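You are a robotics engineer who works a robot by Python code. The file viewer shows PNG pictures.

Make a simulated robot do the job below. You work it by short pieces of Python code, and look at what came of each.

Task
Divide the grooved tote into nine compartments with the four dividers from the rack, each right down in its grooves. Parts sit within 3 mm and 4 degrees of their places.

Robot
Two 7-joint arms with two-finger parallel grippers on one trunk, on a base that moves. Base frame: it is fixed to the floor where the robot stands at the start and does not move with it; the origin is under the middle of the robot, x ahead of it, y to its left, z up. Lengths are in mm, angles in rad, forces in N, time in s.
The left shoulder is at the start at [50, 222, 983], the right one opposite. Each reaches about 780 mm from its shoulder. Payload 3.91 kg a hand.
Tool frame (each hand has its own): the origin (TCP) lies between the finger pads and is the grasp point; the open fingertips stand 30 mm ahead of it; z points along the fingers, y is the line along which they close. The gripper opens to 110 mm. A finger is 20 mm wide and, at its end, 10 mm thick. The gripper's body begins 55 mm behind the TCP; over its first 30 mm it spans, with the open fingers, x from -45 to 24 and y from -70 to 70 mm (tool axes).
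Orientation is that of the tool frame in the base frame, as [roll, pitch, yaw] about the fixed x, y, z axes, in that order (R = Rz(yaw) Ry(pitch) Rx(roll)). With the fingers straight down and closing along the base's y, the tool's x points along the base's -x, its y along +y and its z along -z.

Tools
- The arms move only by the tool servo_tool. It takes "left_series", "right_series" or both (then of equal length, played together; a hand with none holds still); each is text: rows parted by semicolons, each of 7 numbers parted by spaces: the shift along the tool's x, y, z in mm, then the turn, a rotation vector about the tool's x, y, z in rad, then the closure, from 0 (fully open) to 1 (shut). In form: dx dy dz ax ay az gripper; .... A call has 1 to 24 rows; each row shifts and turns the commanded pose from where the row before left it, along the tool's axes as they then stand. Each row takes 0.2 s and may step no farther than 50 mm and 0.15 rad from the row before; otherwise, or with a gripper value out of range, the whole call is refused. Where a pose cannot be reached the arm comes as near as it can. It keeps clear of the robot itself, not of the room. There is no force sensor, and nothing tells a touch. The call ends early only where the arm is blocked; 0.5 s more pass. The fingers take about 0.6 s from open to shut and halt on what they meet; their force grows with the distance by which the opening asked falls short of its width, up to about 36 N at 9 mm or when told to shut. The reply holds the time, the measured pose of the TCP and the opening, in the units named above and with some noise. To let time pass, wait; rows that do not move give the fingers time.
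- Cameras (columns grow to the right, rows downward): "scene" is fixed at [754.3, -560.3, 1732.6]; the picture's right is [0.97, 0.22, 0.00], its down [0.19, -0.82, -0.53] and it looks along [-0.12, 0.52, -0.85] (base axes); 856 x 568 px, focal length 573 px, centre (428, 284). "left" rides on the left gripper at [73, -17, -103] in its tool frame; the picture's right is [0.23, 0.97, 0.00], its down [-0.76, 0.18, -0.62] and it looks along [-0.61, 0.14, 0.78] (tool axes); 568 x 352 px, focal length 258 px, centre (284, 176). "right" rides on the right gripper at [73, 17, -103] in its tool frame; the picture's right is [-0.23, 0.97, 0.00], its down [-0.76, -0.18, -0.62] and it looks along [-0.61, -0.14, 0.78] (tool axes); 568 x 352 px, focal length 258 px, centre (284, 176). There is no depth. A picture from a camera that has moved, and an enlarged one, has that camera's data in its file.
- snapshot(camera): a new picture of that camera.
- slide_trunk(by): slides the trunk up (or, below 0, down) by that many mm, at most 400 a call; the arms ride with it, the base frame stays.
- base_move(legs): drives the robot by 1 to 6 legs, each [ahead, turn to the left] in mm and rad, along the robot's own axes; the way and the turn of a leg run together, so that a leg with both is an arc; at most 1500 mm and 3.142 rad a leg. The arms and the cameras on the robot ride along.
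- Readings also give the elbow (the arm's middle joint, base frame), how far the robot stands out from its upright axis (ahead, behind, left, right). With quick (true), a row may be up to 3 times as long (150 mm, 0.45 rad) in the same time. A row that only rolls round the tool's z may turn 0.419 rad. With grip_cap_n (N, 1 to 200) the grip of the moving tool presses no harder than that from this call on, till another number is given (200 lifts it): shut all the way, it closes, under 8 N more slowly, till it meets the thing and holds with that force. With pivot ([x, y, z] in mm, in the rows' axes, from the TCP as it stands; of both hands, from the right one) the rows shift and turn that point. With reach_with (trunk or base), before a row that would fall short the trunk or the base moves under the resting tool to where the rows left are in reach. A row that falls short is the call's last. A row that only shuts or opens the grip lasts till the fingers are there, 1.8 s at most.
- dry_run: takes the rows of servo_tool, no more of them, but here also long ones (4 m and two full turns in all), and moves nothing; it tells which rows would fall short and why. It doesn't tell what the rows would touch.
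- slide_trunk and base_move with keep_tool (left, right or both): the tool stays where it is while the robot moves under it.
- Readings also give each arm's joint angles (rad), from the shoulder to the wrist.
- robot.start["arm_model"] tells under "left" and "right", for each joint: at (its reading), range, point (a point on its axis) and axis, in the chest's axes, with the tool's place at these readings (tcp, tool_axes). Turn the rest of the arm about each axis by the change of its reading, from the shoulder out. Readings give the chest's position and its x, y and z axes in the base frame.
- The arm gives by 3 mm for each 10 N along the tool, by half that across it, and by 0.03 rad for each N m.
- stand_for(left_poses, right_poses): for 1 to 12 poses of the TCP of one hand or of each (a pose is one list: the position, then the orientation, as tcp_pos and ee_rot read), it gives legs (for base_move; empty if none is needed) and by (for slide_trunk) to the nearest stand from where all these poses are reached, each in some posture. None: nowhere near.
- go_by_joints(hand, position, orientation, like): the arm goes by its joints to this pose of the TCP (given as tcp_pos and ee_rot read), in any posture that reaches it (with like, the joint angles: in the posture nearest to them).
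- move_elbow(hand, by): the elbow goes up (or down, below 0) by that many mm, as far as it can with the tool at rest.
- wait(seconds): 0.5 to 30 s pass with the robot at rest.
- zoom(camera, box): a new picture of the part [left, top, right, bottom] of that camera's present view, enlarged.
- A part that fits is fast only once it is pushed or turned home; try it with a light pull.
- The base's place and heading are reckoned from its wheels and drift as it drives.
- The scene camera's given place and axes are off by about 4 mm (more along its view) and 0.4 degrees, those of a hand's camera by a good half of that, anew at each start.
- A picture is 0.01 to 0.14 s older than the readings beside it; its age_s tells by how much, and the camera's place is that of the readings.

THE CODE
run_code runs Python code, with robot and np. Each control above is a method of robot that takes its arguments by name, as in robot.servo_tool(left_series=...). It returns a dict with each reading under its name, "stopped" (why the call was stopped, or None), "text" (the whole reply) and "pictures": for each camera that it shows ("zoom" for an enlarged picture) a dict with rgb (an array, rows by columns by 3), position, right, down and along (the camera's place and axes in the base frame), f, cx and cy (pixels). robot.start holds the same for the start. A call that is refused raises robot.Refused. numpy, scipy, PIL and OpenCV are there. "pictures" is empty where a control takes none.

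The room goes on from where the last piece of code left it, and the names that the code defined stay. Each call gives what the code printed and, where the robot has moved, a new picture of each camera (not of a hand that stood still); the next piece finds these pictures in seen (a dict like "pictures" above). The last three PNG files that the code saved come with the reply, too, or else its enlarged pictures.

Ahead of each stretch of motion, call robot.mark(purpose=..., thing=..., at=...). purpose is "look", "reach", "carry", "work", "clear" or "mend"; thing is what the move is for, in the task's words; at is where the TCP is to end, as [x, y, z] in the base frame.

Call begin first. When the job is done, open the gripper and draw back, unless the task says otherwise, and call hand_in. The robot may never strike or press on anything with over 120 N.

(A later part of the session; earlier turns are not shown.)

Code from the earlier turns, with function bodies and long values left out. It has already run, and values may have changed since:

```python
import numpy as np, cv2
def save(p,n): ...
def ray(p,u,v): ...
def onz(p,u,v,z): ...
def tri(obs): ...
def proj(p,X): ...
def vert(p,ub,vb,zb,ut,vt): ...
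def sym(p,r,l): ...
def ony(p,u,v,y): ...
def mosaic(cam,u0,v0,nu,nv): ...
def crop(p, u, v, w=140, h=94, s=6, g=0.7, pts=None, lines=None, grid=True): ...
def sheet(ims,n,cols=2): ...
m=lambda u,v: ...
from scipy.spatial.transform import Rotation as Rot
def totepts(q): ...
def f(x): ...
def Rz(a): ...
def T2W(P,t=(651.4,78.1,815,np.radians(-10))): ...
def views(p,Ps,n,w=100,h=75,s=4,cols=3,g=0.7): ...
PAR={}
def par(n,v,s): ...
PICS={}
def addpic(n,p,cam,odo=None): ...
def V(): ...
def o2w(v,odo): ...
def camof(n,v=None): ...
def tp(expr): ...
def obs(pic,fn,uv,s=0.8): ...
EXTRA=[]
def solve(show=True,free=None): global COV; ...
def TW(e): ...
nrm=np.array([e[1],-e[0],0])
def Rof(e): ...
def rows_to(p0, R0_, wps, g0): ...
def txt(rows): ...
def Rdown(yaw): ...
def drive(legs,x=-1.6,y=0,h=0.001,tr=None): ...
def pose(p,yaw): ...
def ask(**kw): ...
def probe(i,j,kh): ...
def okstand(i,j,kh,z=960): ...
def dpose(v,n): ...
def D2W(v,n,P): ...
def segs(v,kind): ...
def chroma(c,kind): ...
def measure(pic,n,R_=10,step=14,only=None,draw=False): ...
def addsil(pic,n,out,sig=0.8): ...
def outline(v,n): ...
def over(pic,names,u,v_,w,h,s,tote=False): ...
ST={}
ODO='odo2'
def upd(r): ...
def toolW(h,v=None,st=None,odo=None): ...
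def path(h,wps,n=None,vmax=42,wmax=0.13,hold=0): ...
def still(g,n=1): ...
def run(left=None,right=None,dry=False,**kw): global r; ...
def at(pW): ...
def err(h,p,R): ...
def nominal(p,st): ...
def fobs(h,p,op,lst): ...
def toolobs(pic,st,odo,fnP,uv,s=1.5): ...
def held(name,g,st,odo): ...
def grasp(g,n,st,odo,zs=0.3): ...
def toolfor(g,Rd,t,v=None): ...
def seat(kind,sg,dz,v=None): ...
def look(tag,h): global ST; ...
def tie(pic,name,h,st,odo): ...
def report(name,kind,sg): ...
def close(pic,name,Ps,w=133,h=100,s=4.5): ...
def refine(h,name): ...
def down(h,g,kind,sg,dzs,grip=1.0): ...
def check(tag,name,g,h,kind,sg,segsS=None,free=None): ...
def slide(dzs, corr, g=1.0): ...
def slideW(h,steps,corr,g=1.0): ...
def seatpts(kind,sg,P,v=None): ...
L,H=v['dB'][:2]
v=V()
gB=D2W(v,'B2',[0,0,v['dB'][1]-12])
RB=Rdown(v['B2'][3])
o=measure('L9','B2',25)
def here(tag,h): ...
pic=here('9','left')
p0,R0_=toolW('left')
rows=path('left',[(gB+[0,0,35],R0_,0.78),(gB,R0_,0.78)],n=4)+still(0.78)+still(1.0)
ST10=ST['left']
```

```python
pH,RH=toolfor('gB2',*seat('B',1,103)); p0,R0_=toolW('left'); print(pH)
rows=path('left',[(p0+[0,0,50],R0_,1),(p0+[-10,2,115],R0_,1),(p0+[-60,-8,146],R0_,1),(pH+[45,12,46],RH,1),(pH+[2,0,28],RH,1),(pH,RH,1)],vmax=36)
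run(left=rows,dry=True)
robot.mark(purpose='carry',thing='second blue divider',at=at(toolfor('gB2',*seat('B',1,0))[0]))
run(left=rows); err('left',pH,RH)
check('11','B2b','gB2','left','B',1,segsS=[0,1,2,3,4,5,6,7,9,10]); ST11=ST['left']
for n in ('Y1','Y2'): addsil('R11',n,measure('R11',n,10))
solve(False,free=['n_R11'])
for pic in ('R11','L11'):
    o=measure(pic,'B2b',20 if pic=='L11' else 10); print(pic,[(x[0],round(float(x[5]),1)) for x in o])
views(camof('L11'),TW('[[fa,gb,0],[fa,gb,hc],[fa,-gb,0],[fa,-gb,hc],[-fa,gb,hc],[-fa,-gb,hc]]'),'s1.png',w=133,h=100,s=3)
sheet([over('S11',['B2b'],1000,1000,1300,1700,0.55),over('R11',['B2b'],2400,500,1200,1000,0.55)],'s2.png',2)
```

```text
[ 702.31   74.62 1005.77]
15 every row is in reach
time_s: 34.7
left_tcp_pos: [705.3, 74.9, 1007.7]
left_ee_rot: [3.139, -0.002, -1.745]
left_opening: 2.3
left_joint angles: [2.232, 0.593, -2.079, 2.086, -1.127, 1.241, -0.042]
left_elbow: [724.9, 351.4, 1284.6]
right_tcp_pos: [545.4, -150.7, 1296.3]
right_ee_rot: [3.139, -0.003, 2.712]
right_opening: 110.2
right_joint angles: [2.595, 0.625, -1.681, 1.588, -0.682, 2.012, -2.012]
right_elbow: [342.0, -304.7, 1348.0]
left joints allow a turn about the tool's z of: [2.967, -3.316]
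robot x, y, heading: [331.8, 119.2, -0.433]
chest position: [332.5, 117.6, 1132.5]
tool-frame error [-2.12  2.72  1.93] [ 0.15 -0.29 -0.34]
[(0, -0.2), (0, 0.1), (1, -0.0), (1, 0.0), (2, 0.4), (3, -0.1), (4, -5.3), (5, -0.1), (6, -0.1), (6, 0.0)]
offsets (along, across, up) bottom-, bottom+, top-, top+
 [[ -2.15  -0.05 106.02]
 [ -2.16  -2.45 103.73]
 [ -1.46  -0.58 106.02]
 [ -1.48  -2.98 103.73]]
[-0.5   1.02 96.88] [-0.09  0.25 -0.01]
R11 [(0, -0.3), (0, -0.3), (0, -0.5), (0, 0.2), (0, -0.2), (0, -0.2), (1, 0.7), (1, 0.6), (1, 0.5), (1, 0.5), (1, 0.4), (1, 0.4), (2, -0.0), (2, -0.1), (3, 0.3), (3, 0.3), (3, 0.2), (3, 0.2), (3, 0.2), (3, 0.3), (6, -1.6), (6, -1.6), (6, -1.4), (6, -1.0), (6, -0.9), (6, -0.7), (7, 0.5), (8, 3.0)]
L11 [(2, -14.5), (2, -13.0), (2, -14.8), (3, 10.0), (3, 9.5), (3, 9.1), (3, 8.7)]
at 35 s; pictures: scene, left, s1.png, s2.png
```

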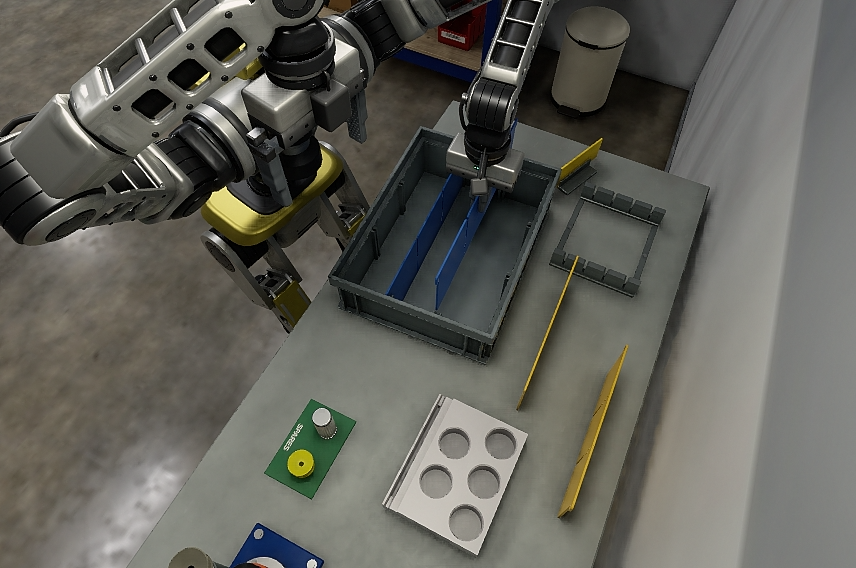

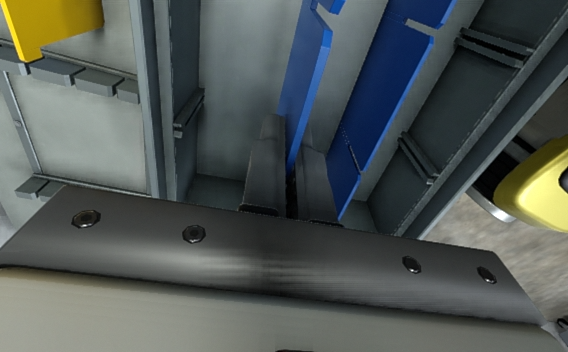

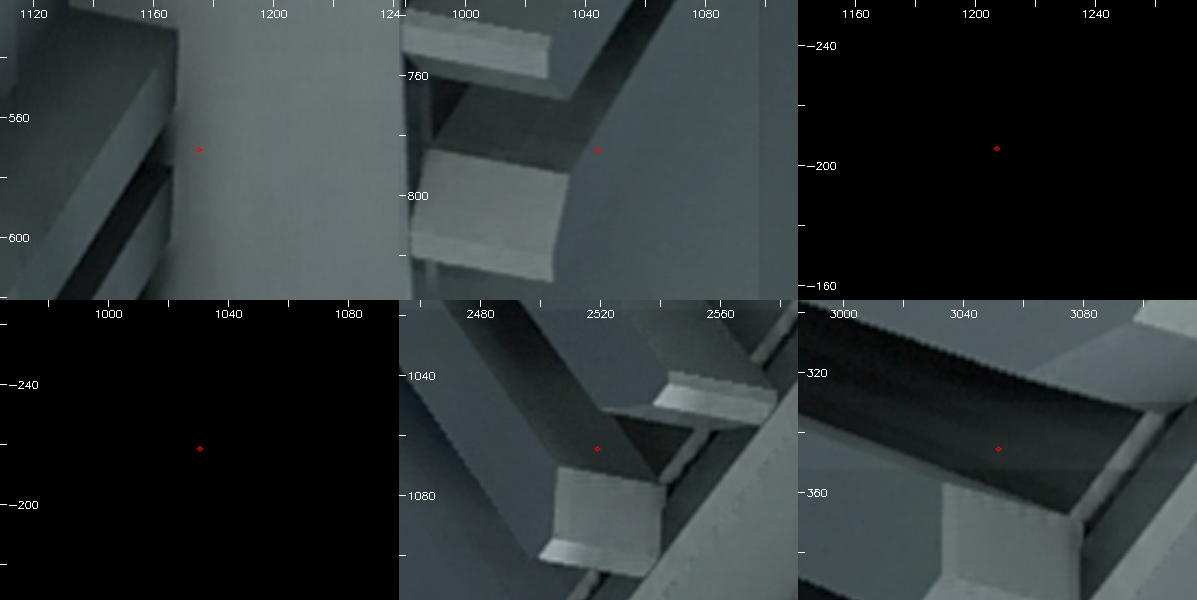

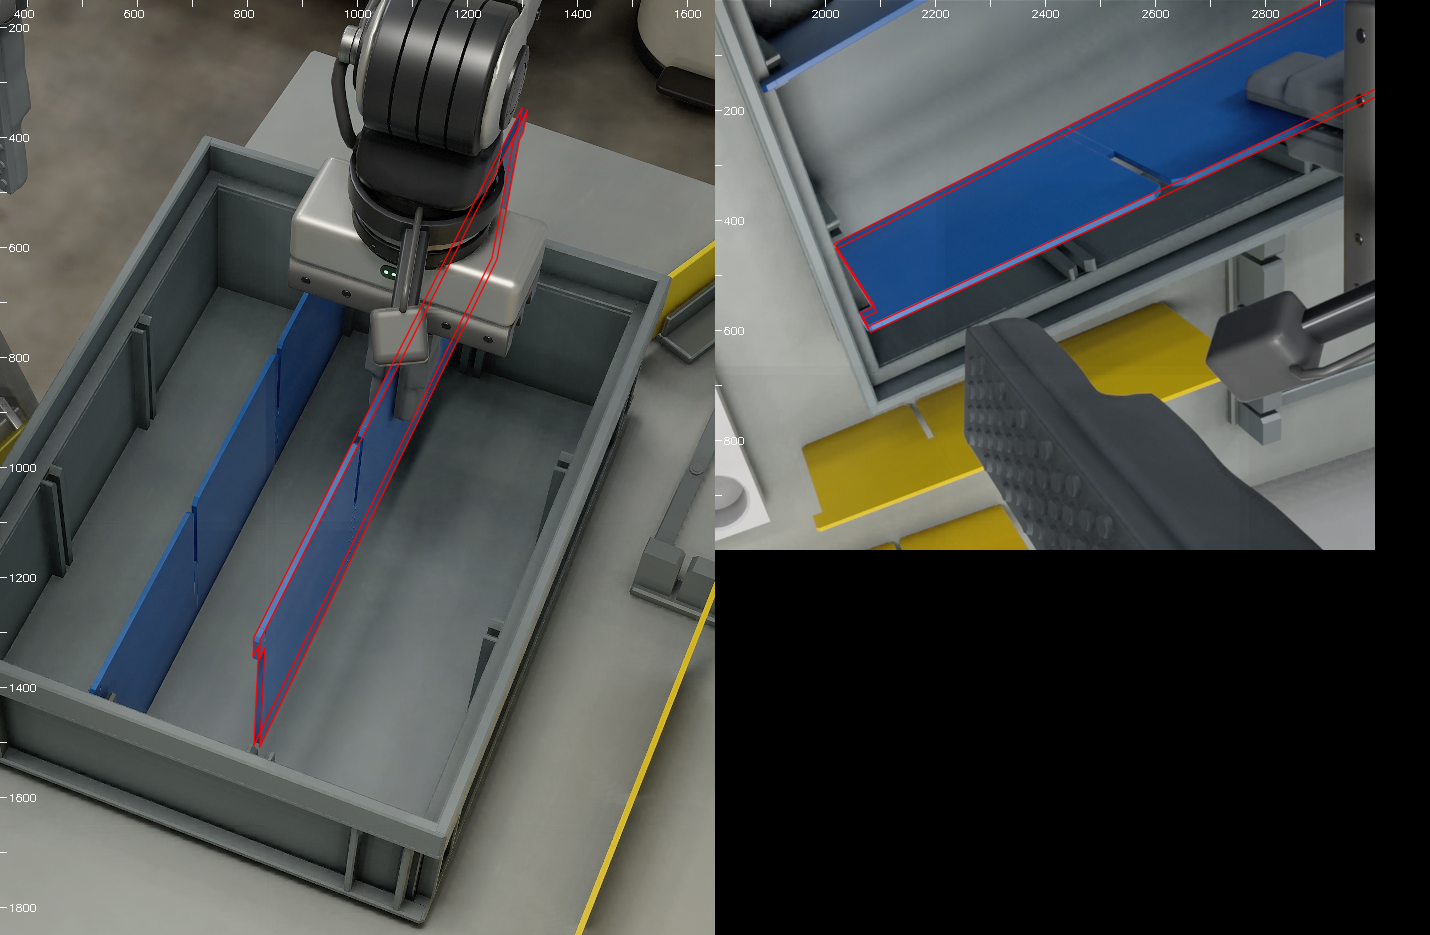

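```python
par('odo3',PAR['odo2'][0],[1.5,1.5,0.002]); ODO='odo3'
def retag(tag,name,g,h,st):
    pic=('L' if h=='left' else 'R')+tag
    for c in 'LR': PICS[c+tag].odo=ODO
    held(name,g,st,ODO); EXTRA.pop(); tie(pic,name,h,st,ODO)
retag('11','B2b','gB2','left',ST11)
obs('L11',tp('[[fa,gb-gw,0],[fa,gb+gw,0],[fa,gb-gw,hc],[fa,gb+gw,hc],[-fa,gb-gw,hc],[-fa,gb+gw,hc],[-fa,-gb+gw,hc]]'),[(1167.5,556.5),(1166.5,576),(1034.5,768),(1034.5,793),(2521,1051),(2506,1070),(3034,357)],1.5)
addsil('L11','B2b',measure('L11','B2b',20,only=[3]),1.5); addsil('R11','B2b',measure('R11','B2b',6,only=[0,1,2,3,6,7]))
addsil('S11','B2b',measure('S11','B2b',5,only=[0,1,2,3,6,7,9,10]))
solve(True,free=['odo3','t_B2b','gB2','n_L11','n_R11']); report('B2b','B',1)
```

```text
{'M0': (1.31, 8.4), 'ML1': (0.83, 2.7), 'MR1': (1.55, 3.4), 'ML0': (0.35, 0.6), 'MR0': (0.57, 1.3), 'ML2': (0.25, 1.0), 'MR2': (0.38, 1.2), 'ML3': (0.64, 6.9), 'MR3': (0.56, 5.0), 'ML4': (1.1, 4.9), 'S4': (0.29, 0.4), 'ML5': (0.15, 0.6), 'R6': (0.66, 6.6), 'L6': (0.41, 1.1), 'S6': (0.16, 0.5), 'S7': (0.23, 0.7), 'S8': (0.44, 1.2), 'L9': (0.2, 0.8), 'R11': (0.7, 6.5), 'L11': (0.57, 1.1), 'S11': (0.18, 0.5)}
odo3 [-1.47 -0.9  -0.18] +- [0.29 0.36 0.04]
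t_B2b [-0.43  0.19  0.16 -0.08 -0.01  0.03] +- [0.28 0.27 0.19 0.04 0.04 0.04]
gB2 [-0.5  -0.04 96.81 -0.08  0.03  0.03] +- [0.26 0.17 0.31 0.06 0.09 0.05]
offsets (along, across, up) bottom-, bottom+, top-, top+
 [[ -1.48   0.1  105.27]
 [ -1.49  -2.3  104.39]
 [ -1.22  -0.48 105.27]
 [ -1.23  -2.88 104.39]]
at 35 s; pictures: none, as the robot has not moved
```

```python
def enter(h,g,kind,sg,steps,gain=0.7):
    p0,R0_=toolW(h); pT,RT=toolfor(g,*seat(kind,sg,0)); dp=(pT-p0)*[gain,gain,0]; rv=Rot.from_matrix(R0_.T@RT).as_rotvec()*gain
    print('corr',R0_.T@dp,np.degrees(rv)); R1=R0_@Rot.from_rotvec(rv).as_matrix(); z=np.cumsum(steps)
    return rows_to(p0,R0_,[(p0+dp-[0,0,d],R1,1.0,1) for d in z],1.0)
refine('left','B2b')
run(left=enter('left','gB2','B',1,[4,5,6,7,7])); err('left',*toolfor('gB2',*seat('B',1,76)))
check('12','B2c','gB2','left','B',1,segsS=[0,1,2,3,6,7,9,10])
sheet(close('S12',None,TW('[[ga,-fb,hc],[ga,fb,hc]]'))+close('R12',None,TW('[[ga,-fb,hc+20]]'))+close('S12',None,TW('[[ra,rb,hr]]')),'s1.png')
```

```text
corr [-0.87  1.13  0.  ] [ 0.21 -0.1  -0.26]
time_s: 36.1
left_tcp_pos: [702.4, 78.0, 979.4]
left_ee_rot: [-3.137, 0.004, -1.735]
left_opening: 2.3
left_joint angles: [2.204, 0.572, -2.142, 2.115, -1.194, 1.164, 0.002]
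left_elbow: [726.3, 342.8, 1277.8]
right_tcp_pos: [545.3, -150.8, 1296.3]
right_ee_rot: [3.139, -0.003, 2.712]
right_opening: 110.2
right_joint angles: [2.595, 0.623, -1.681, 1.585, -0.682, 2.014, -2.014]
right_elbow: [343.3, -303.8, 1346.0]
left joints allow a turn about the tool's z of: [2.967, -3.316]
robot x, y, heading: [331.8, 119.2, -0.433]
chest position: [332.5, 117.5, 1131.8]
tool-frame error [ 0.89 -1.57  0.69] [-0.19  0.2   0.23]
[(0, -0.2), (0, -0.2), (1, 0.0), (1, -0.1), (2, -0.3), (3, 0.1), (6, 0.4), (6, 0.2), (9, 0.1)]
offsets (along, across, up) bottom-, bottom+, top-, top+
 [[ 0.24 -0.74 76.34]
 [ 0.24  0.22 77.03]
 [ 0.03 -0.48 76.33]
 [ 0.03  0.48 77.03]]
[-0.46 -0.07 96.9 ] [-0.09  0.05  0.04]
at 36 s; pictures: scene, left, s1.png
```

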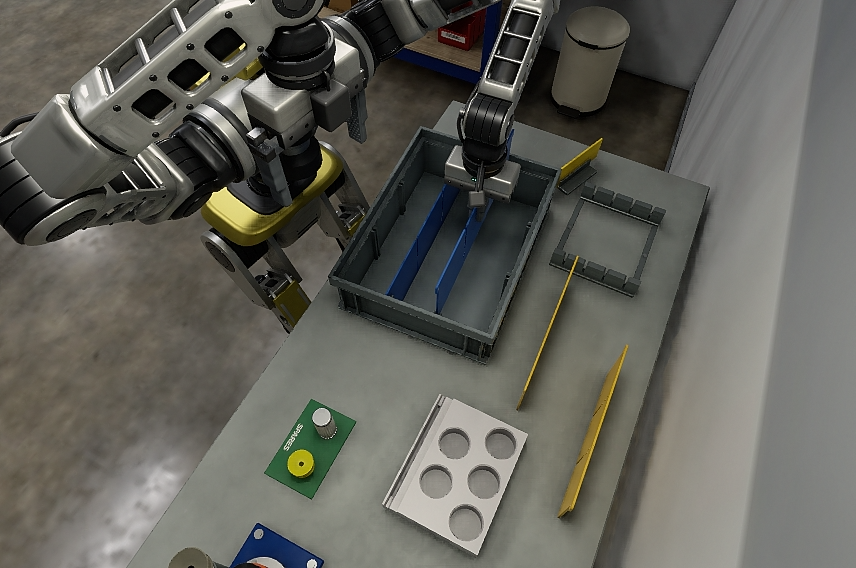

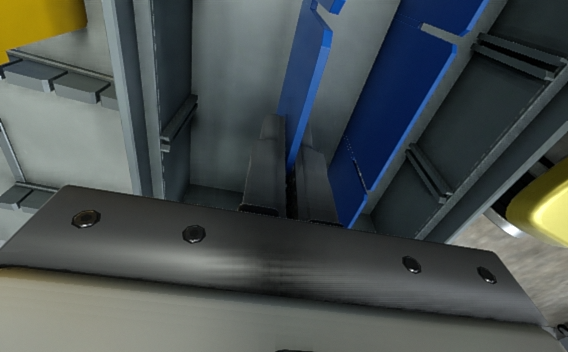

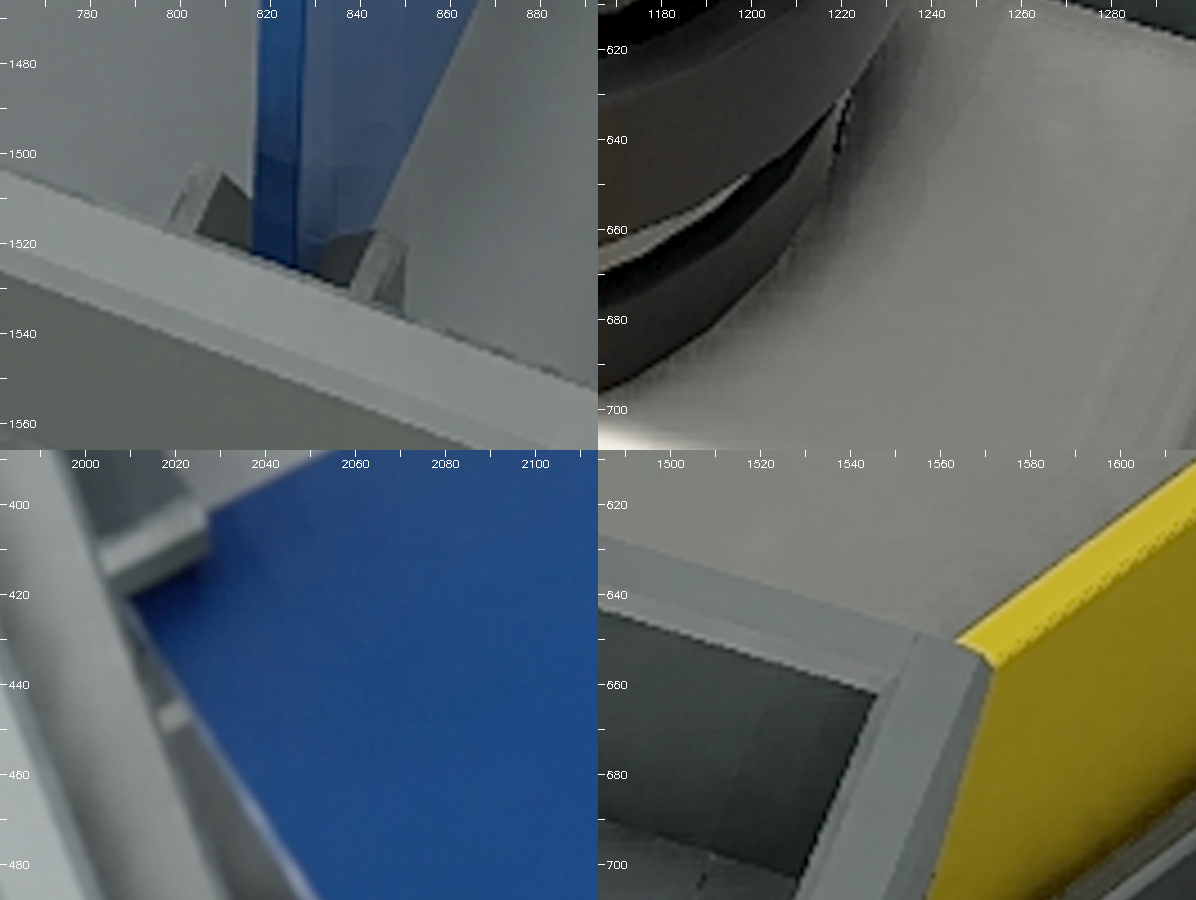

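```python
run(left=slideW('left',[10,16,18,16,11,7.7],[0.1,0])); err('left',*toolfor('gB2',*seat('B',1,0)))
check('13','B2d','gB2','left','B',1,segsS=[0,1,2,3,4])
v=V(); L,H=v['dB'][:2]; P=seatpts('B',1,[[-L,0,H],[L,0,H]])
q=camof('S13'); a=[crop(q,*proj(q,X),w=133,h=100,s=4.5,pts=[proj(q,X)]) for X in P]
q=camof('R13'); a+=[crop(q,*proj(q,P[0]),w=133,h=100,s=4.5,pts=[proj(q,P[0])])]
sheet(a,'s1.png')
```

```text
time_s: 37.6
left_tcp_pos: [701.8, 78.4, 903.6]
left_ee_rot: [-3.135, 0.004, -1.736]
left_opening: 2.3
left_joint angles: [2.04, 0.52, -2.243, 2.115, -1.41, 1.019, 0.103]
left_elbow: [748.2, 320.1, 1240.6]
right_tcp_pos: [544.6, -150.4, 1296.5]
right_ee_rot: [3.139, -0.002, 2.712]
right_opening: 110.2
right_joint angles: [2.595, 0.625, -1.681, 1.587, -0.682, 2.012, -2.014]
right_elbow: [343.8, -304.0, 1348.3]
left joints allow a turn about the tool's z of: [3.142, -2.967]
robot x, y, heading: [331.8, 119.3, -0.433]
chest position: [333.3, 118.4, 1132.9]
tool-frame error [ 1.18 -2.18  0.81] [-0.29  0.18  0.16]
[(0, 0.4), (0, -0.0), (1, -0.2), (1, 0.2), (3, 0.5), (3, -0.5)]
offsets (along, across, up) bottom-, bottom+, top-, top+
 [[ 1.7   0.23 -0.51]
 [ 1.7   0.94  0.12]
 [ 1.51  0.69 -0.51]
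 [ 1.51  1.4   0.12]]
[-0.43 -0.09 96.95] [-0.09  0.07  0.05]
at 38 s; pictures: scene, left, s1.png
```

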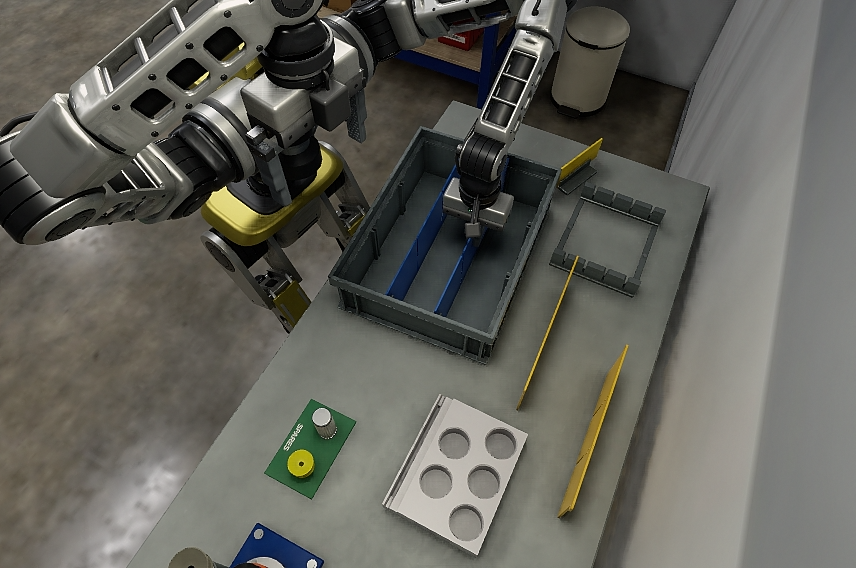

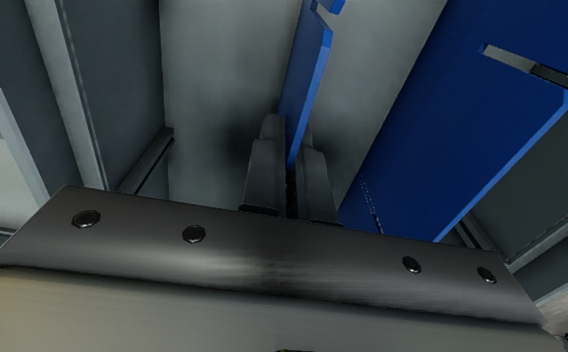

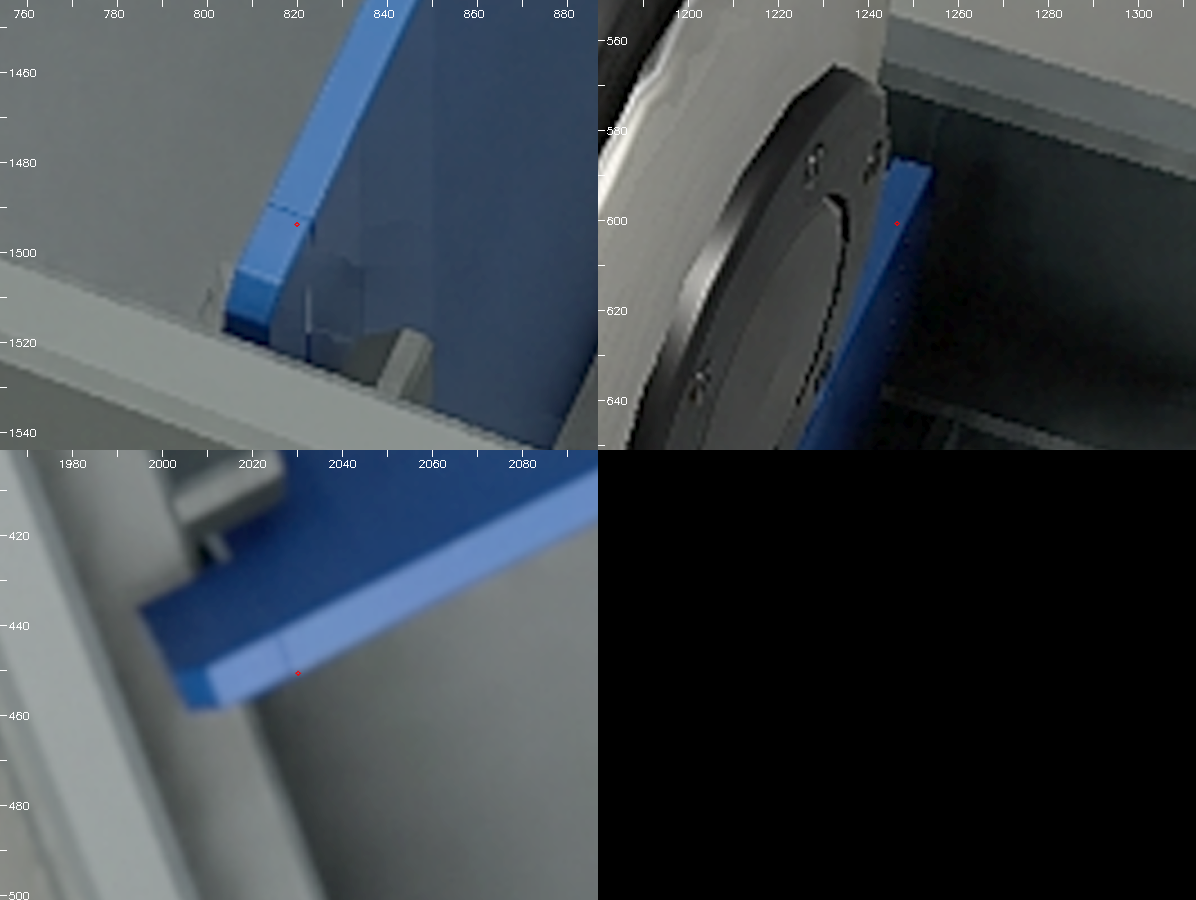

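```python
p0,R0_=toolW('left'); body=lambda x,y,z:np.array([333,118,0])+Rz(-0.433)@[x,y,z]
park=body(330,300,1100); print(park)
robot.mark(purpose='clear',thing='second blue divider',at=at(park))
rows=[np.r_[1.0,-0.6,-1.2,0,0,0,1.0]]+still(0.78)+path('left',[(p0+[0,0,60],R0_,0.78),(p0+[6,25,135],R0_,0.6),(park,R0_,0.3)])
for x in rows[2:4]: x[6]=0.78
GRs=np.array([x[6] for x in rows]); rows=[np.r_[x[:6],min(x[6],0.78) if i else 1.0] for i,x in enumerate(rows)]
run(left=rows,dry=True); run(left=rows)
look('14','left')
for n,sg in (('B1s',-1),('B2s',1)):
    Rs,ts=seat('B',sg,0); par(n,list(ts)+[PAR['tote'][0][3]+np.pi/2,0,0],[2,2,2,.01,.01,.01])
    for R_ in (8,4):
        addsil('S14',n,measure('S14',n,R_,only=[0,1,2,3,4,5])); addsil('R14',n,measure('R14',n,R_,only=[0,2,4,7]))
        for y in ('Y1','Y2'): addsil('R14',y,measure('R14',y,R_))
        solve(False,free=[n,'n_R14'])
v=V(); q=camof('S14'); a=[]
for sg in(-1,1):
    P=seatpts('B',sg,[[-L,0,H],[L,0,H]]); a+=[crop(q,*proj(q,X),w=133,h=100,s=4.5,pts=[proj(q,X)]) for X in P]
sheet(a,'s1.png')
views(q,TW('[[-ga,fb,0],[ga,fb,0],[-ra,rb,hr],[-ra,-rb,hr],[ra,-rb,hr],[ra,rb,hr]]'),'s2.png')
```

```text
[ 758.42  251.85 1100.  ]
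12 every row is in reach
time_s: 41.0
left_tcp_pos: [759.6, 251.6, 1097.0]
left_ee_rot: [3.14, 0.005, -1.737]
left_opening: 76.9
left_joint angles: [2.52, 1.203, -2.091, 2.075, -1.114, 1.759, -0.482]
left_elbow: [656.1, 514.2, 1223.6]
right_tcp_pos: [545.3, -150.8, 1296.3]
right_ee_rot: [3.139, -0.003, 2.712]
right_opening: 110.2
right_joint angles: [2.597, 0.621, -1.679, 1.58, -0.681, 2.018, -2.014]
right_elbow: [343.0, -303.4, 1346.1]
left joints allow a turn about the tool's z of: [2.443, -3.491]
robot x, y, heading: [331.8, 119.2, -0.433]
chest position: [333.1, 117.1, 1131.1]
at 41 s; pictures: scene, left, s1.png, s2.png
```

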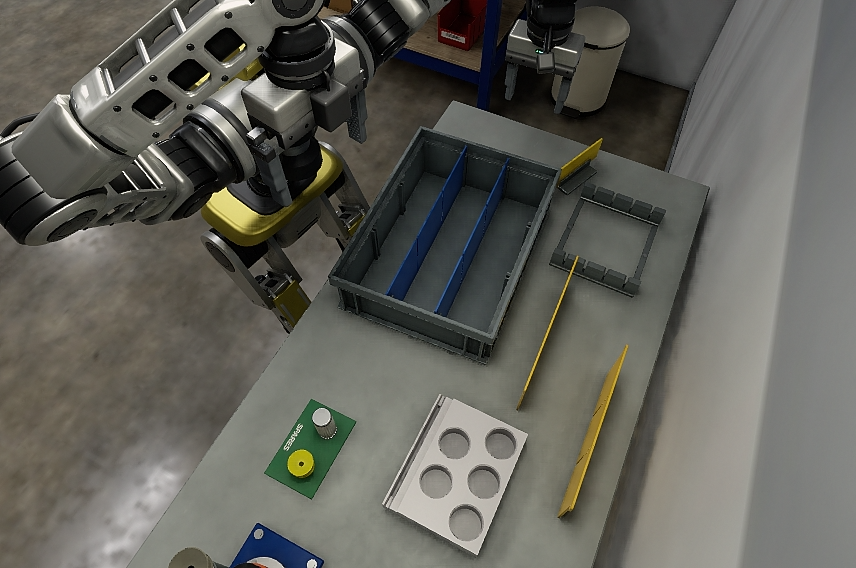

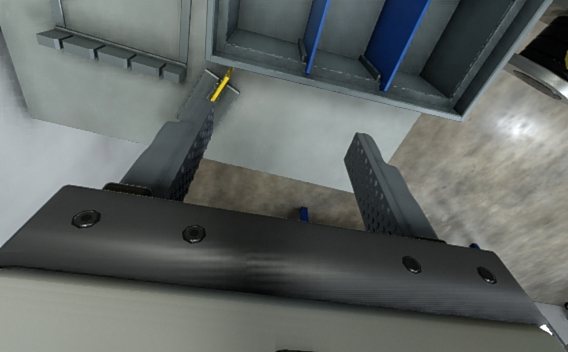

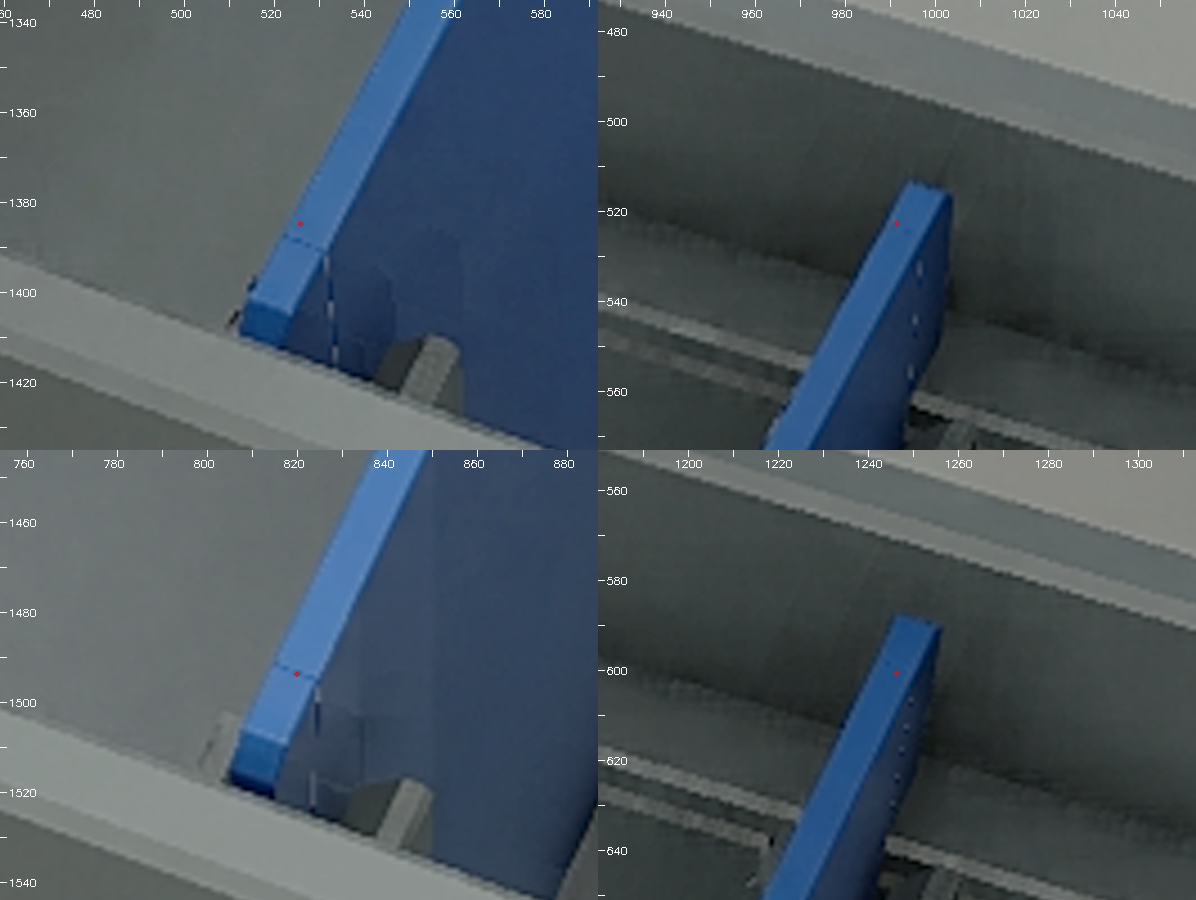

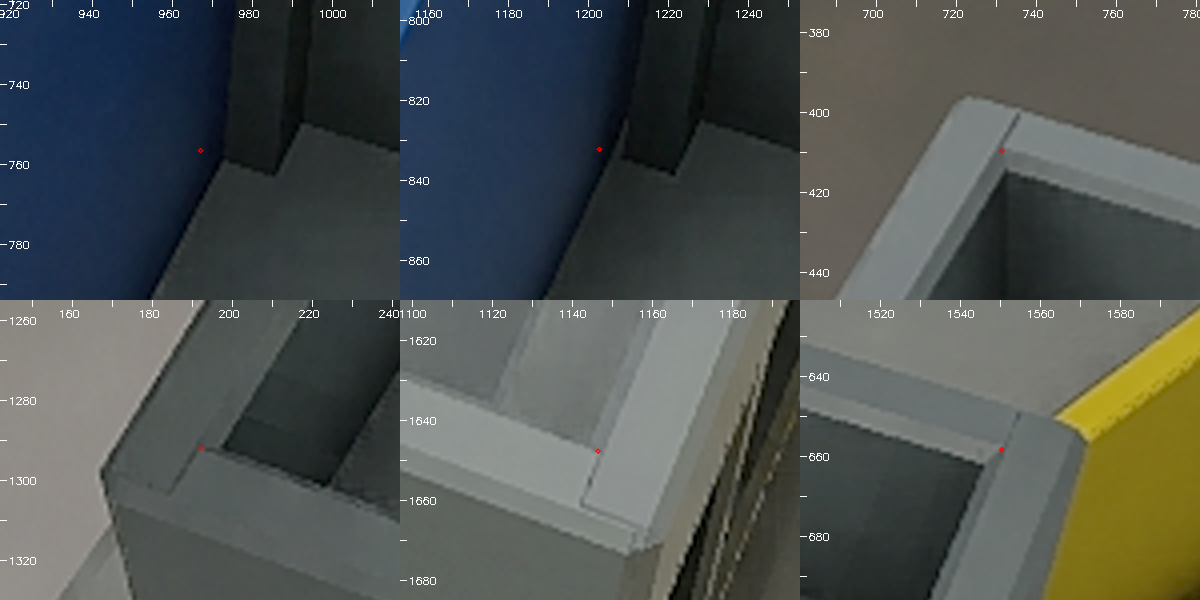

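```python
for n,uv in (('B1s',[(527,1389),(991,524)]),('B2s',[(819.5,1493.5),(1246.5,599)])):
    obs('S14',lambda v,n=n:D2W(v,n,[[-v['dB'][0],0,v['dB'][1]],[v['dB'][0],0,v['dB'][1]]]),uv)
solve(False,free=['B1s','B2s','n_R14']); report('B1s','B',-1); report('B2s','B',1)
legs=[[-14,0.5],[-44,0.333]]; e_=drive(legs,331.8,119.2,-0.433); print(e_,e_[:2]@nrm[:2])
robot.mark(purpose='reach',thing='yellow dividers',at=[round(float(x)) for x in np.r_[e_[:2],0]+Rz(e_[2])@[304,-156,1296]])
r=robot.base_move(legs=legs); upd(r); print(r['text'])
```

```text
offsets (along, across, up) bottom-, bottom+, top-, top+
 [[-0.57 -0.62 -0.81]
 [-0.57 -0.73  0.08]
 [-0.84 -0.6  -0.81]
 [-0.84 -0.71  0.08]]
offsets (along, across, up) bottom-, bottom+, top-, top+
 [[ 0.59  0.22 -0.55]
 [ 0.59  0.24  0.22]
 [ 0.36  0.21 -0.55]
 [ 0.36  0.23  0.22]]
[275.57 111.59   0.4 ] 242.8014700225014
time_s: 44.2
left_tcp_pos: [466.8, 515.5, 1097.5]
left_ee_rot: [3.139, 0.005, -0.908]
left_opening: 76.9
left_joint angles: [2.519, 1.204, -2.087, 2.073, -1.114, 1.761, -0.482]
left_elbow: [205.1, 614.5, 1225.2]
right_tcp_pos: [617.2, 85.0, 1294.9]
right_ee_rot: [3.14, -0.002, -2.74]
right_opening: 110.2
right_joint angles: [2.597, 0.621, -1.677, 1.58, -0.681, 2.018, -2.014]
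right_elbow: [595.5, -166.2, 1347.0]
trunk travel left (down, up): [-373.0, 110.0]
robot x, y, heading: [277.9, 105.1, 0.405]
stands out: [394.0, 293.0, 563.0, 444.0]
chest position: [276.7, 109.2, 1130.3]
chest axes: [[0.9201, 0.3917, 0.0], [-0.3917, 0.9201, -0.0002], [-0.0001, 0.0002, 1.0]]
at 44 s; pictures: scene, right, left
```

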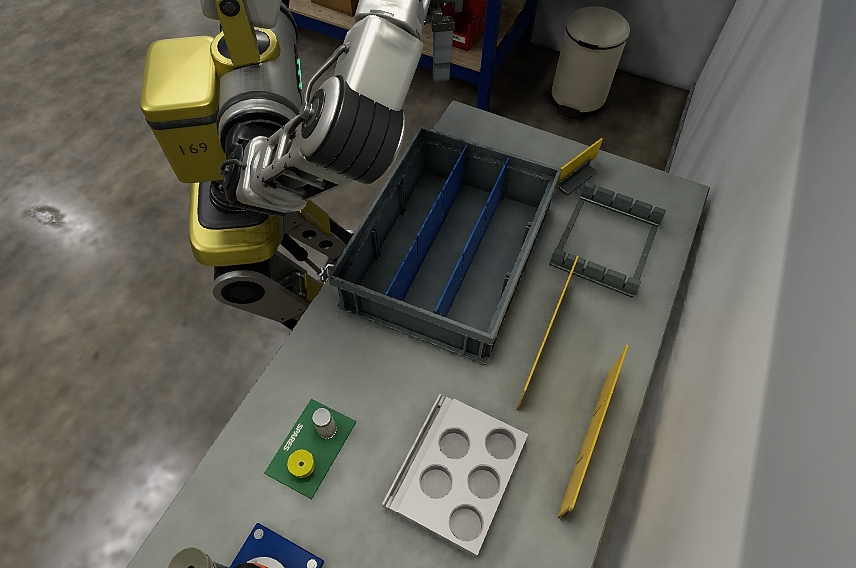

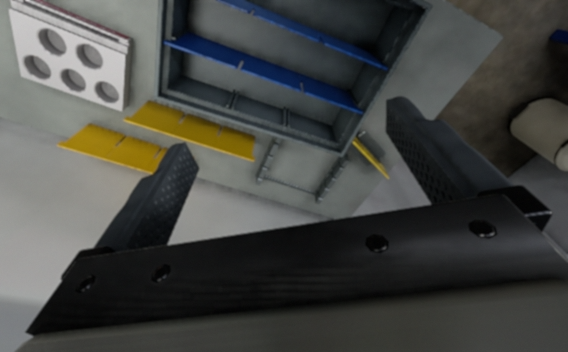

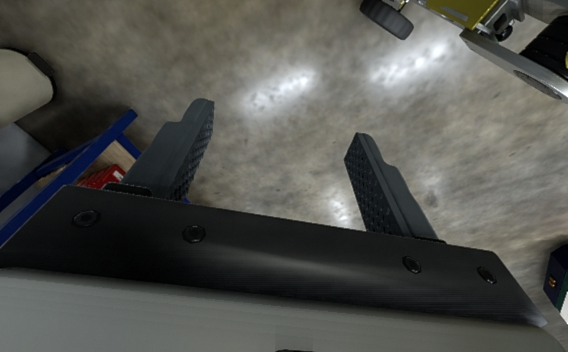

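```python
par('odo4',PAR['odo3'][0],[8,8,0.02]); ODO='odo4'; YDIR=0.0
def look(tag,h='right'):
    s=mosaic('scene',300,40,3,5); addpic('S'+tag,s,'scene')
    q=mosaic('right',10,0,6,4); addpic('R'+tag,q,'right',ODO)
look('15'); pic=here('15','right')
for R_ in (20,8,5):
    for n in ('Y1','Y2','B1s','B2s'):
        o=measure(pic,n,R_,only=None if n[0]=='Y' else [0,2,4]); addsil(pic,n,o)
    solve(R_==5,free=['odo4','n_R15','t_H15'])
views(camof(pic),TW('[[fa,-gb,0],[fa,gb,0],[fa,-gb,hc],[fa,gb,hc],[ra,rb,hr],[ra,-rb,hr]]'),'s1.png')
v=V()
for n in ('Y1','Y2'):
    g_=D2W(v,n,[0,0,v['dY'][1]-12]); R_=Rdown(v[n][3]-np.pi); print(g_)
    run(right=path('right',[(g_+[-25,10,170],Rdown(v[n][3]-np.pi+0.12),0.7),(g_+[0,0,60],R_,0.78),(g_,R_,0.78)],n=24),dry=True)
```

```text
{'M0': (1.31, 8.4), 'ML1': (0.83, 2.7), 'MR1': (1.55, 3.4), 'ML0': (0.35, 0.6), 'MR0': (0.57, 1.3), 'ML2': (0.25, 1.0), 'MR2': (0.38, 1.2), 'ML3': (0.64, 6.9), 'MR3': (0.56, 5.0), 'ML4': (1.1, 4.9), 'S4': (0.29, 0.4), 'ML5': (0.15, 0.6), 'R6': (0.66, 6.6), 'L6': (0.41, 1.1), 'S6': (0.16, 0.5), 'S7': (0.23, 0.7), 'S8': (0.44, 1.2), 'L9': (0.2, 0.8), 'R11': (0.7, 6.5), 'L11': (0.63, 1.1), 'S11': (0.25, 0.9), 'S12': (0.24, 0.5), 'S13': (0.39, 1.0), 'S14': (0.24, 1.6), 'R14': (0.62, 6.1), 'R15': (0.23, 1.1)}
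odo4 [-0.   -0.5  -0.16] +- [0.34 0.53 0.05]
t_H15 [ 0.17 -0.37 -0.21 -0.04  0.02 -0.04] +- [0.28 0.3  0.22 0.03 0.03 0.05]
[862.12 -73.71 897.52]
24 every row is in reach
[ 952.67 -230.22  897.57]
24 every row is in reach
at 44 s; pictures: scene, s1.png
```

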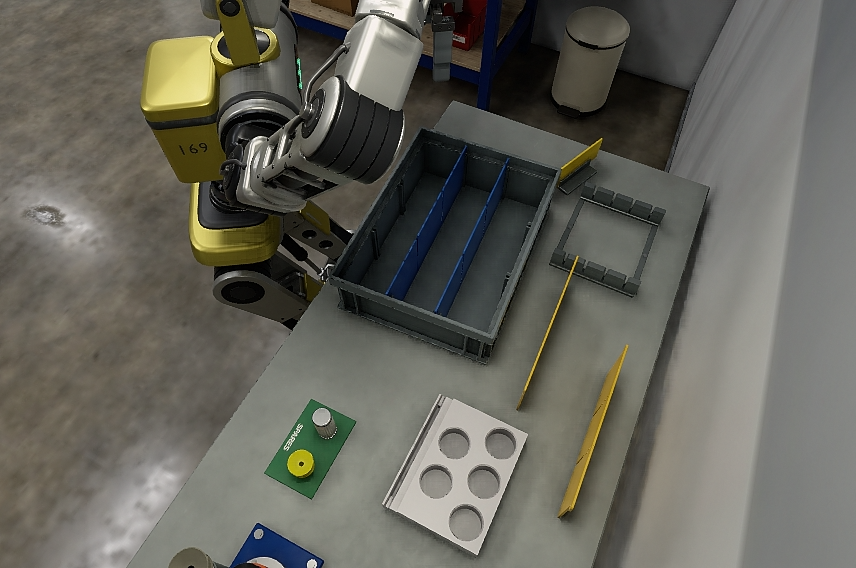

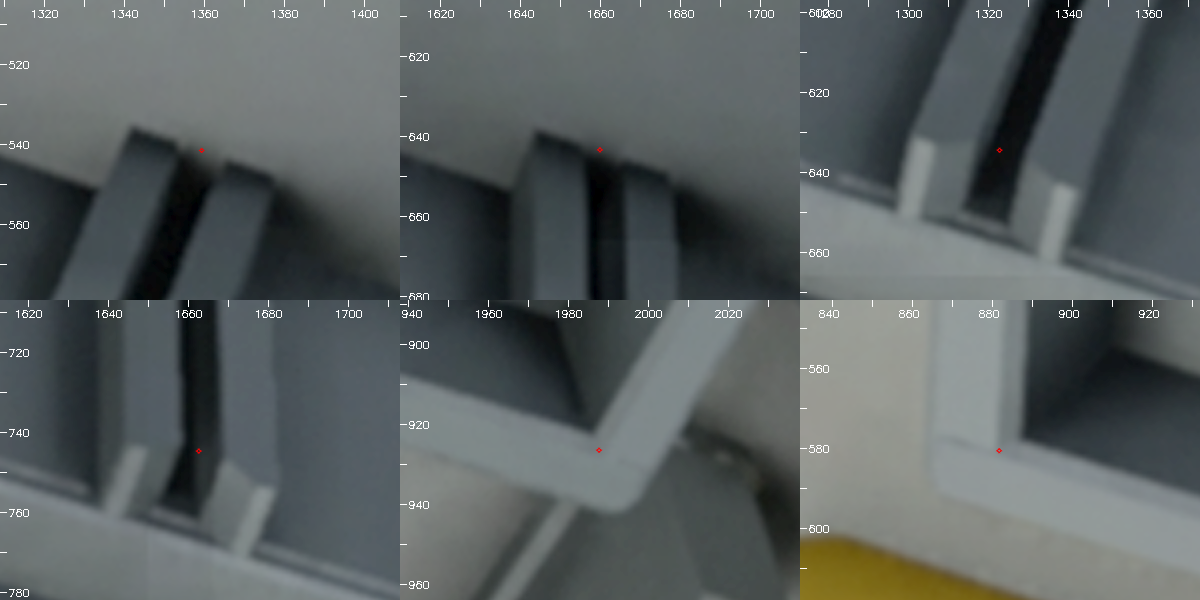

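```python
refine('right','H15')
v=V(); gY=D2W(v,'Y1',[0,0,v['dY'][1]-12]); RY=Rdown(v['Y1'][3]-np.pi)
rows=path('right',[(gY+[-20,10,150],Rdown(v['Y1'][3]-np.pi+0.2),0.7),(gY+[0,0,62],RY,0.78)])
run(right=rows,dry=True)
robot.mark(purpose='reach',thing='first yellow divider',at=at(gY))
run(right=rows); err('right',gY+[0,0,62],RY)
look('16'); pic=here('16','right')
for R_ in (30,8):
    for n in ('Y1','Y2'):
        o=measure(pic,n,R_,only=[0,1,2,3,6,7] if n=='Y2' else [2,3]); addsil(pic,n,o,1.2); print(n,[(x[0],round(float(x[5]),1)) for x in o])
    solve(False,free=['n_R16','t_H16','odo4'])
print(V()['t_H16']); refine('right','H16'); err('right',gY+[0,0,62],RY)
sheet([over(pic,['Y1','Y2'],1656,672,3312,1344,0.4)],'s1.png',1)
```

```text
19 every row is in reach
time_s: 48.4
left_tcp_pos: [466.7, 515.3, 1097.6]
left_ee_rot: [3.139, 0.005, -0.908]
left_opening: 76.9
left_joint angles: [2.519, 1.204, -2.087, 2.073, -1.115, 1.759, -0.482]
left_elbow: [200.3, 613.5, 1223.3]
right_tcp_pos: [864.7, -73.7, 957.2]
right_ee_rot: [3.139, -0.003, 1.366]
right_opening: 23.9
right_joint angles: [2.032, 1.087, -2.157, 1.517, -1.353, 1.41, -0.614]
right_elbow: [639.1, -256.4, 1189.3]
right joints allow a turn about the tool's z of: [3.665, -2.269]
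robot x, y, heading: [277.8, 105.0, 0.405]
chest position: [276.6, 109.0, 1130.7]
tool-frame error [ 1.31 -2.36 -2.32] [ 0.15 -0.17 -0.12]
Y1 [(2, -2.0), (2, -2.2), (2, -2.4), (2, -2.2), (2, -2.1), (2, -2.2), (3, -2.3), (3, -1.9), (3, -2.3), (3, -1.7)]
Y2 [(1, 1.8), (1, 1.8), (1, 1.8), (3, 1.8), (3, 1.7), (3, 1.7), (3, 1.6), (3, 1.7), (3, 1.6)]
Y1 [(2, -0.8), (2, -0.9), (2, -1.2), (2, -1.0), (2, -0.8), (2, -0.8), (3, -1.5), (3, -1.0), (3, -1.6), (3, -0.4)]
Y2 [(1, 0.4), (1, 0.4), (1, 0.4), (3, 0.3), (3, 0.2), (3, 0.1), (3, 0.1), (3, 0.1), (3, 0.0)]
[-0.54 -1.42 -1.39 -0.    0.   -0.  ]
tool-frame error [ 1.86 -0.93 -0.93] [ 0.22 -0.19 -0.01]
at 48 s; pictures: scene, right, s1.png
```

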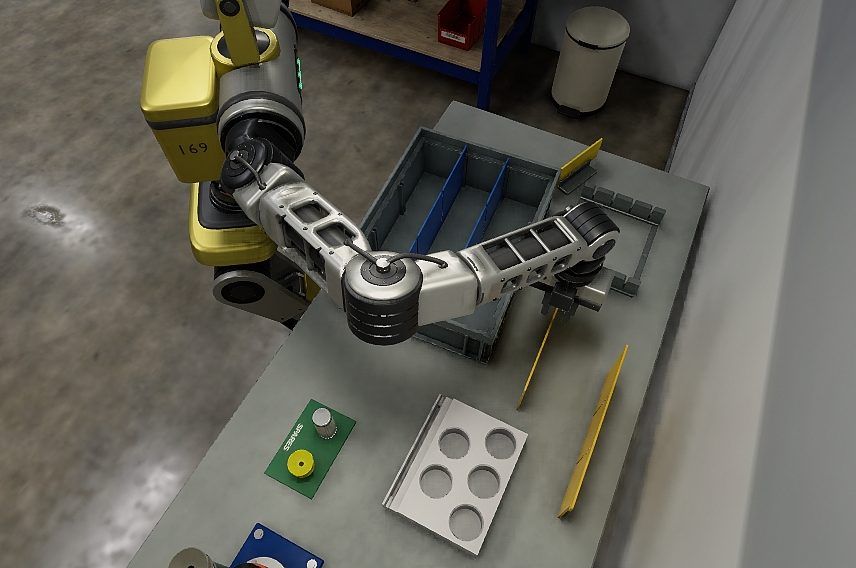

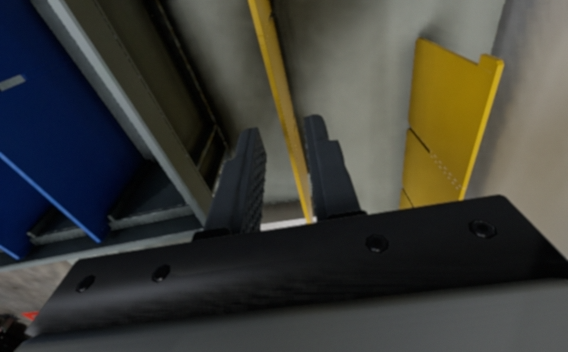

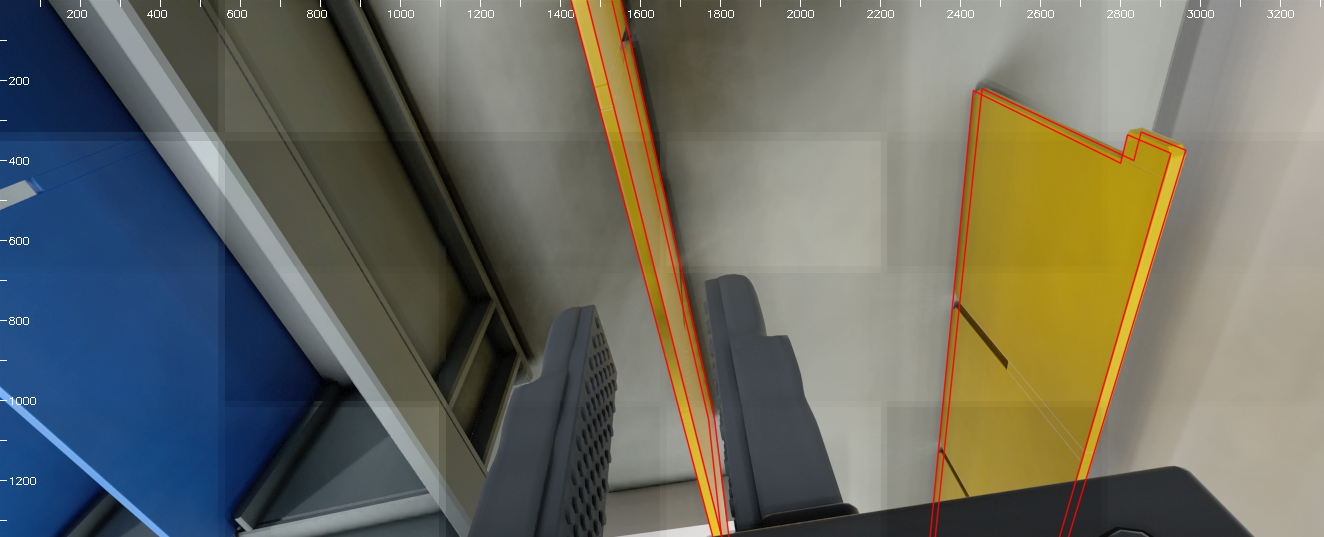

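```python
ST['right']=(np.array(r['right_tcp_pos']),Rof(r['right_ee_rot']))
for R_ in (16,6):
    o=measure(pic,'Y2',R_); addsil(pic,'Y2',o,1.2); print([(x[0],round(float(x[5]),1)) for x in o])
    solve(False,free=['n_R16','t_H16','odo4'])
print(V()['t_H16'],V()['odo4']); refine('right','H16'); err('right',gY+[0,0,62],RY)
p0,R0_=toolW('right'); tgt=gY+(p0-gY)*[0.35,0.35,0]
rows=path('right',[(tgt+[0,0,35],R0_,0.78),(tgt,R0_,0.78)],n=4)+still(0.78)+still(1.0)
run(right=rows); err('right',gY,RY); ST17=ST['right']
look('17')
for n in ('Y1','Y2'):
    x=PAR[n][0].copy(); x[3]-=np.pi; x[4]*=-1; x[5]*=-1; par(n+'f',x,1)
grasp('gY1','Y1f',ST17,'odo4'); held('Y1a','gY1',ST17,'odo4'); tie('R17','Y1a','right',ST17,'odo4')
sheet([over('R17',['Y1a','Y2'],1656,672,3312,1344,0.4)],'s1.png',1)
```

```text
[(1, 0.4), (1, 0.5), (1, 0.4), (3, 0.3), (3, 0.2), (3, 0.2), (3, 0.1), (3, 0.1), (3, 0.0), (4, 2.0), (4, 2.3), (4, 2.4), (4, 2.7), (4, 2.9), (4, 3.2), (5, -0.1), (5, -0.2), (5, -0.2), (5, -0.3), (5, -0.4), (5, -0.5), (9, 6.6), (9, 6.5), (9, 6.3), (9, 6.8), (9, 7.5), (9, 8.2), (10, 10.7), (10, 11.2), (10, 11.7), (10, 11.3), (11, -1.7)]
[(1, 0.7), (1, 0.7), (1, 0.6), (3, 0.5), (3, 0.5), (3, 0.5), (3, 0.4), (3, 0.4), (3, 0.4), (4, 0.0), (4, 0.2), (4, 0.3), (4, 0.4), (4, 0.6), (4, 0.7), (5, 0.3), (5, 0.3), (5, 0.2), (5, 0.1), (5, 0.1), (5, 0.0), (9, 0.1), (9, -0.2), (9, -0.9), (9, -0.9), (9, -0.6), (9, -0.4), (10, 0.7), (10, 1.1), (10, 1.2), (10, 0.8), (11, 0.5)]
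[-1.33 -1.53 -1.01 -0.    0.   -0.  ] [-0.03 -0.59 -0.  ]
tool-frame error [ 2.69 -0.82 -1.31] [ 0.26 -0.18 -0.01]
time_s: 50.1
left_tcp_pos: [466.6, 515.3, 1097.5]
left_ee_rot: [3.139, 0.005, -0.908]
left_opening: 76.9
left_joint angles: [2.517, 1.204, -2.089, 2.075, -1.117, 1.758, -0.482]
left_elbow: [202.6, 619.8, 1226.6]
right_tcp_pos: [864.6, -71.1, 899.2]
right_ee_rot: [3.138, -0.002, 1.367]
right_opening: 2.3
right_joint angles: [1.854, 1.08, -2.114, 1.501, -1.414, 1.288, -0.602]
right_elbow: [652.1, -251.2, 1165.1]
right joints allow a turn about the tool's z of: [3.665, -2.269]
robot x, y, heading: [277.8, 105.0, 0.405]
chest position: [277.8, 108.3, 1132.3]
tool-frame error [-1.17 -1.74  1.67] [ 0.21 -0.11 -0.06]
in hand by model [-1.35 -1.99 99.34] [ 0.14 -0.1  -0.06]
at 50 s; pictures: scene, right, s1.png
```

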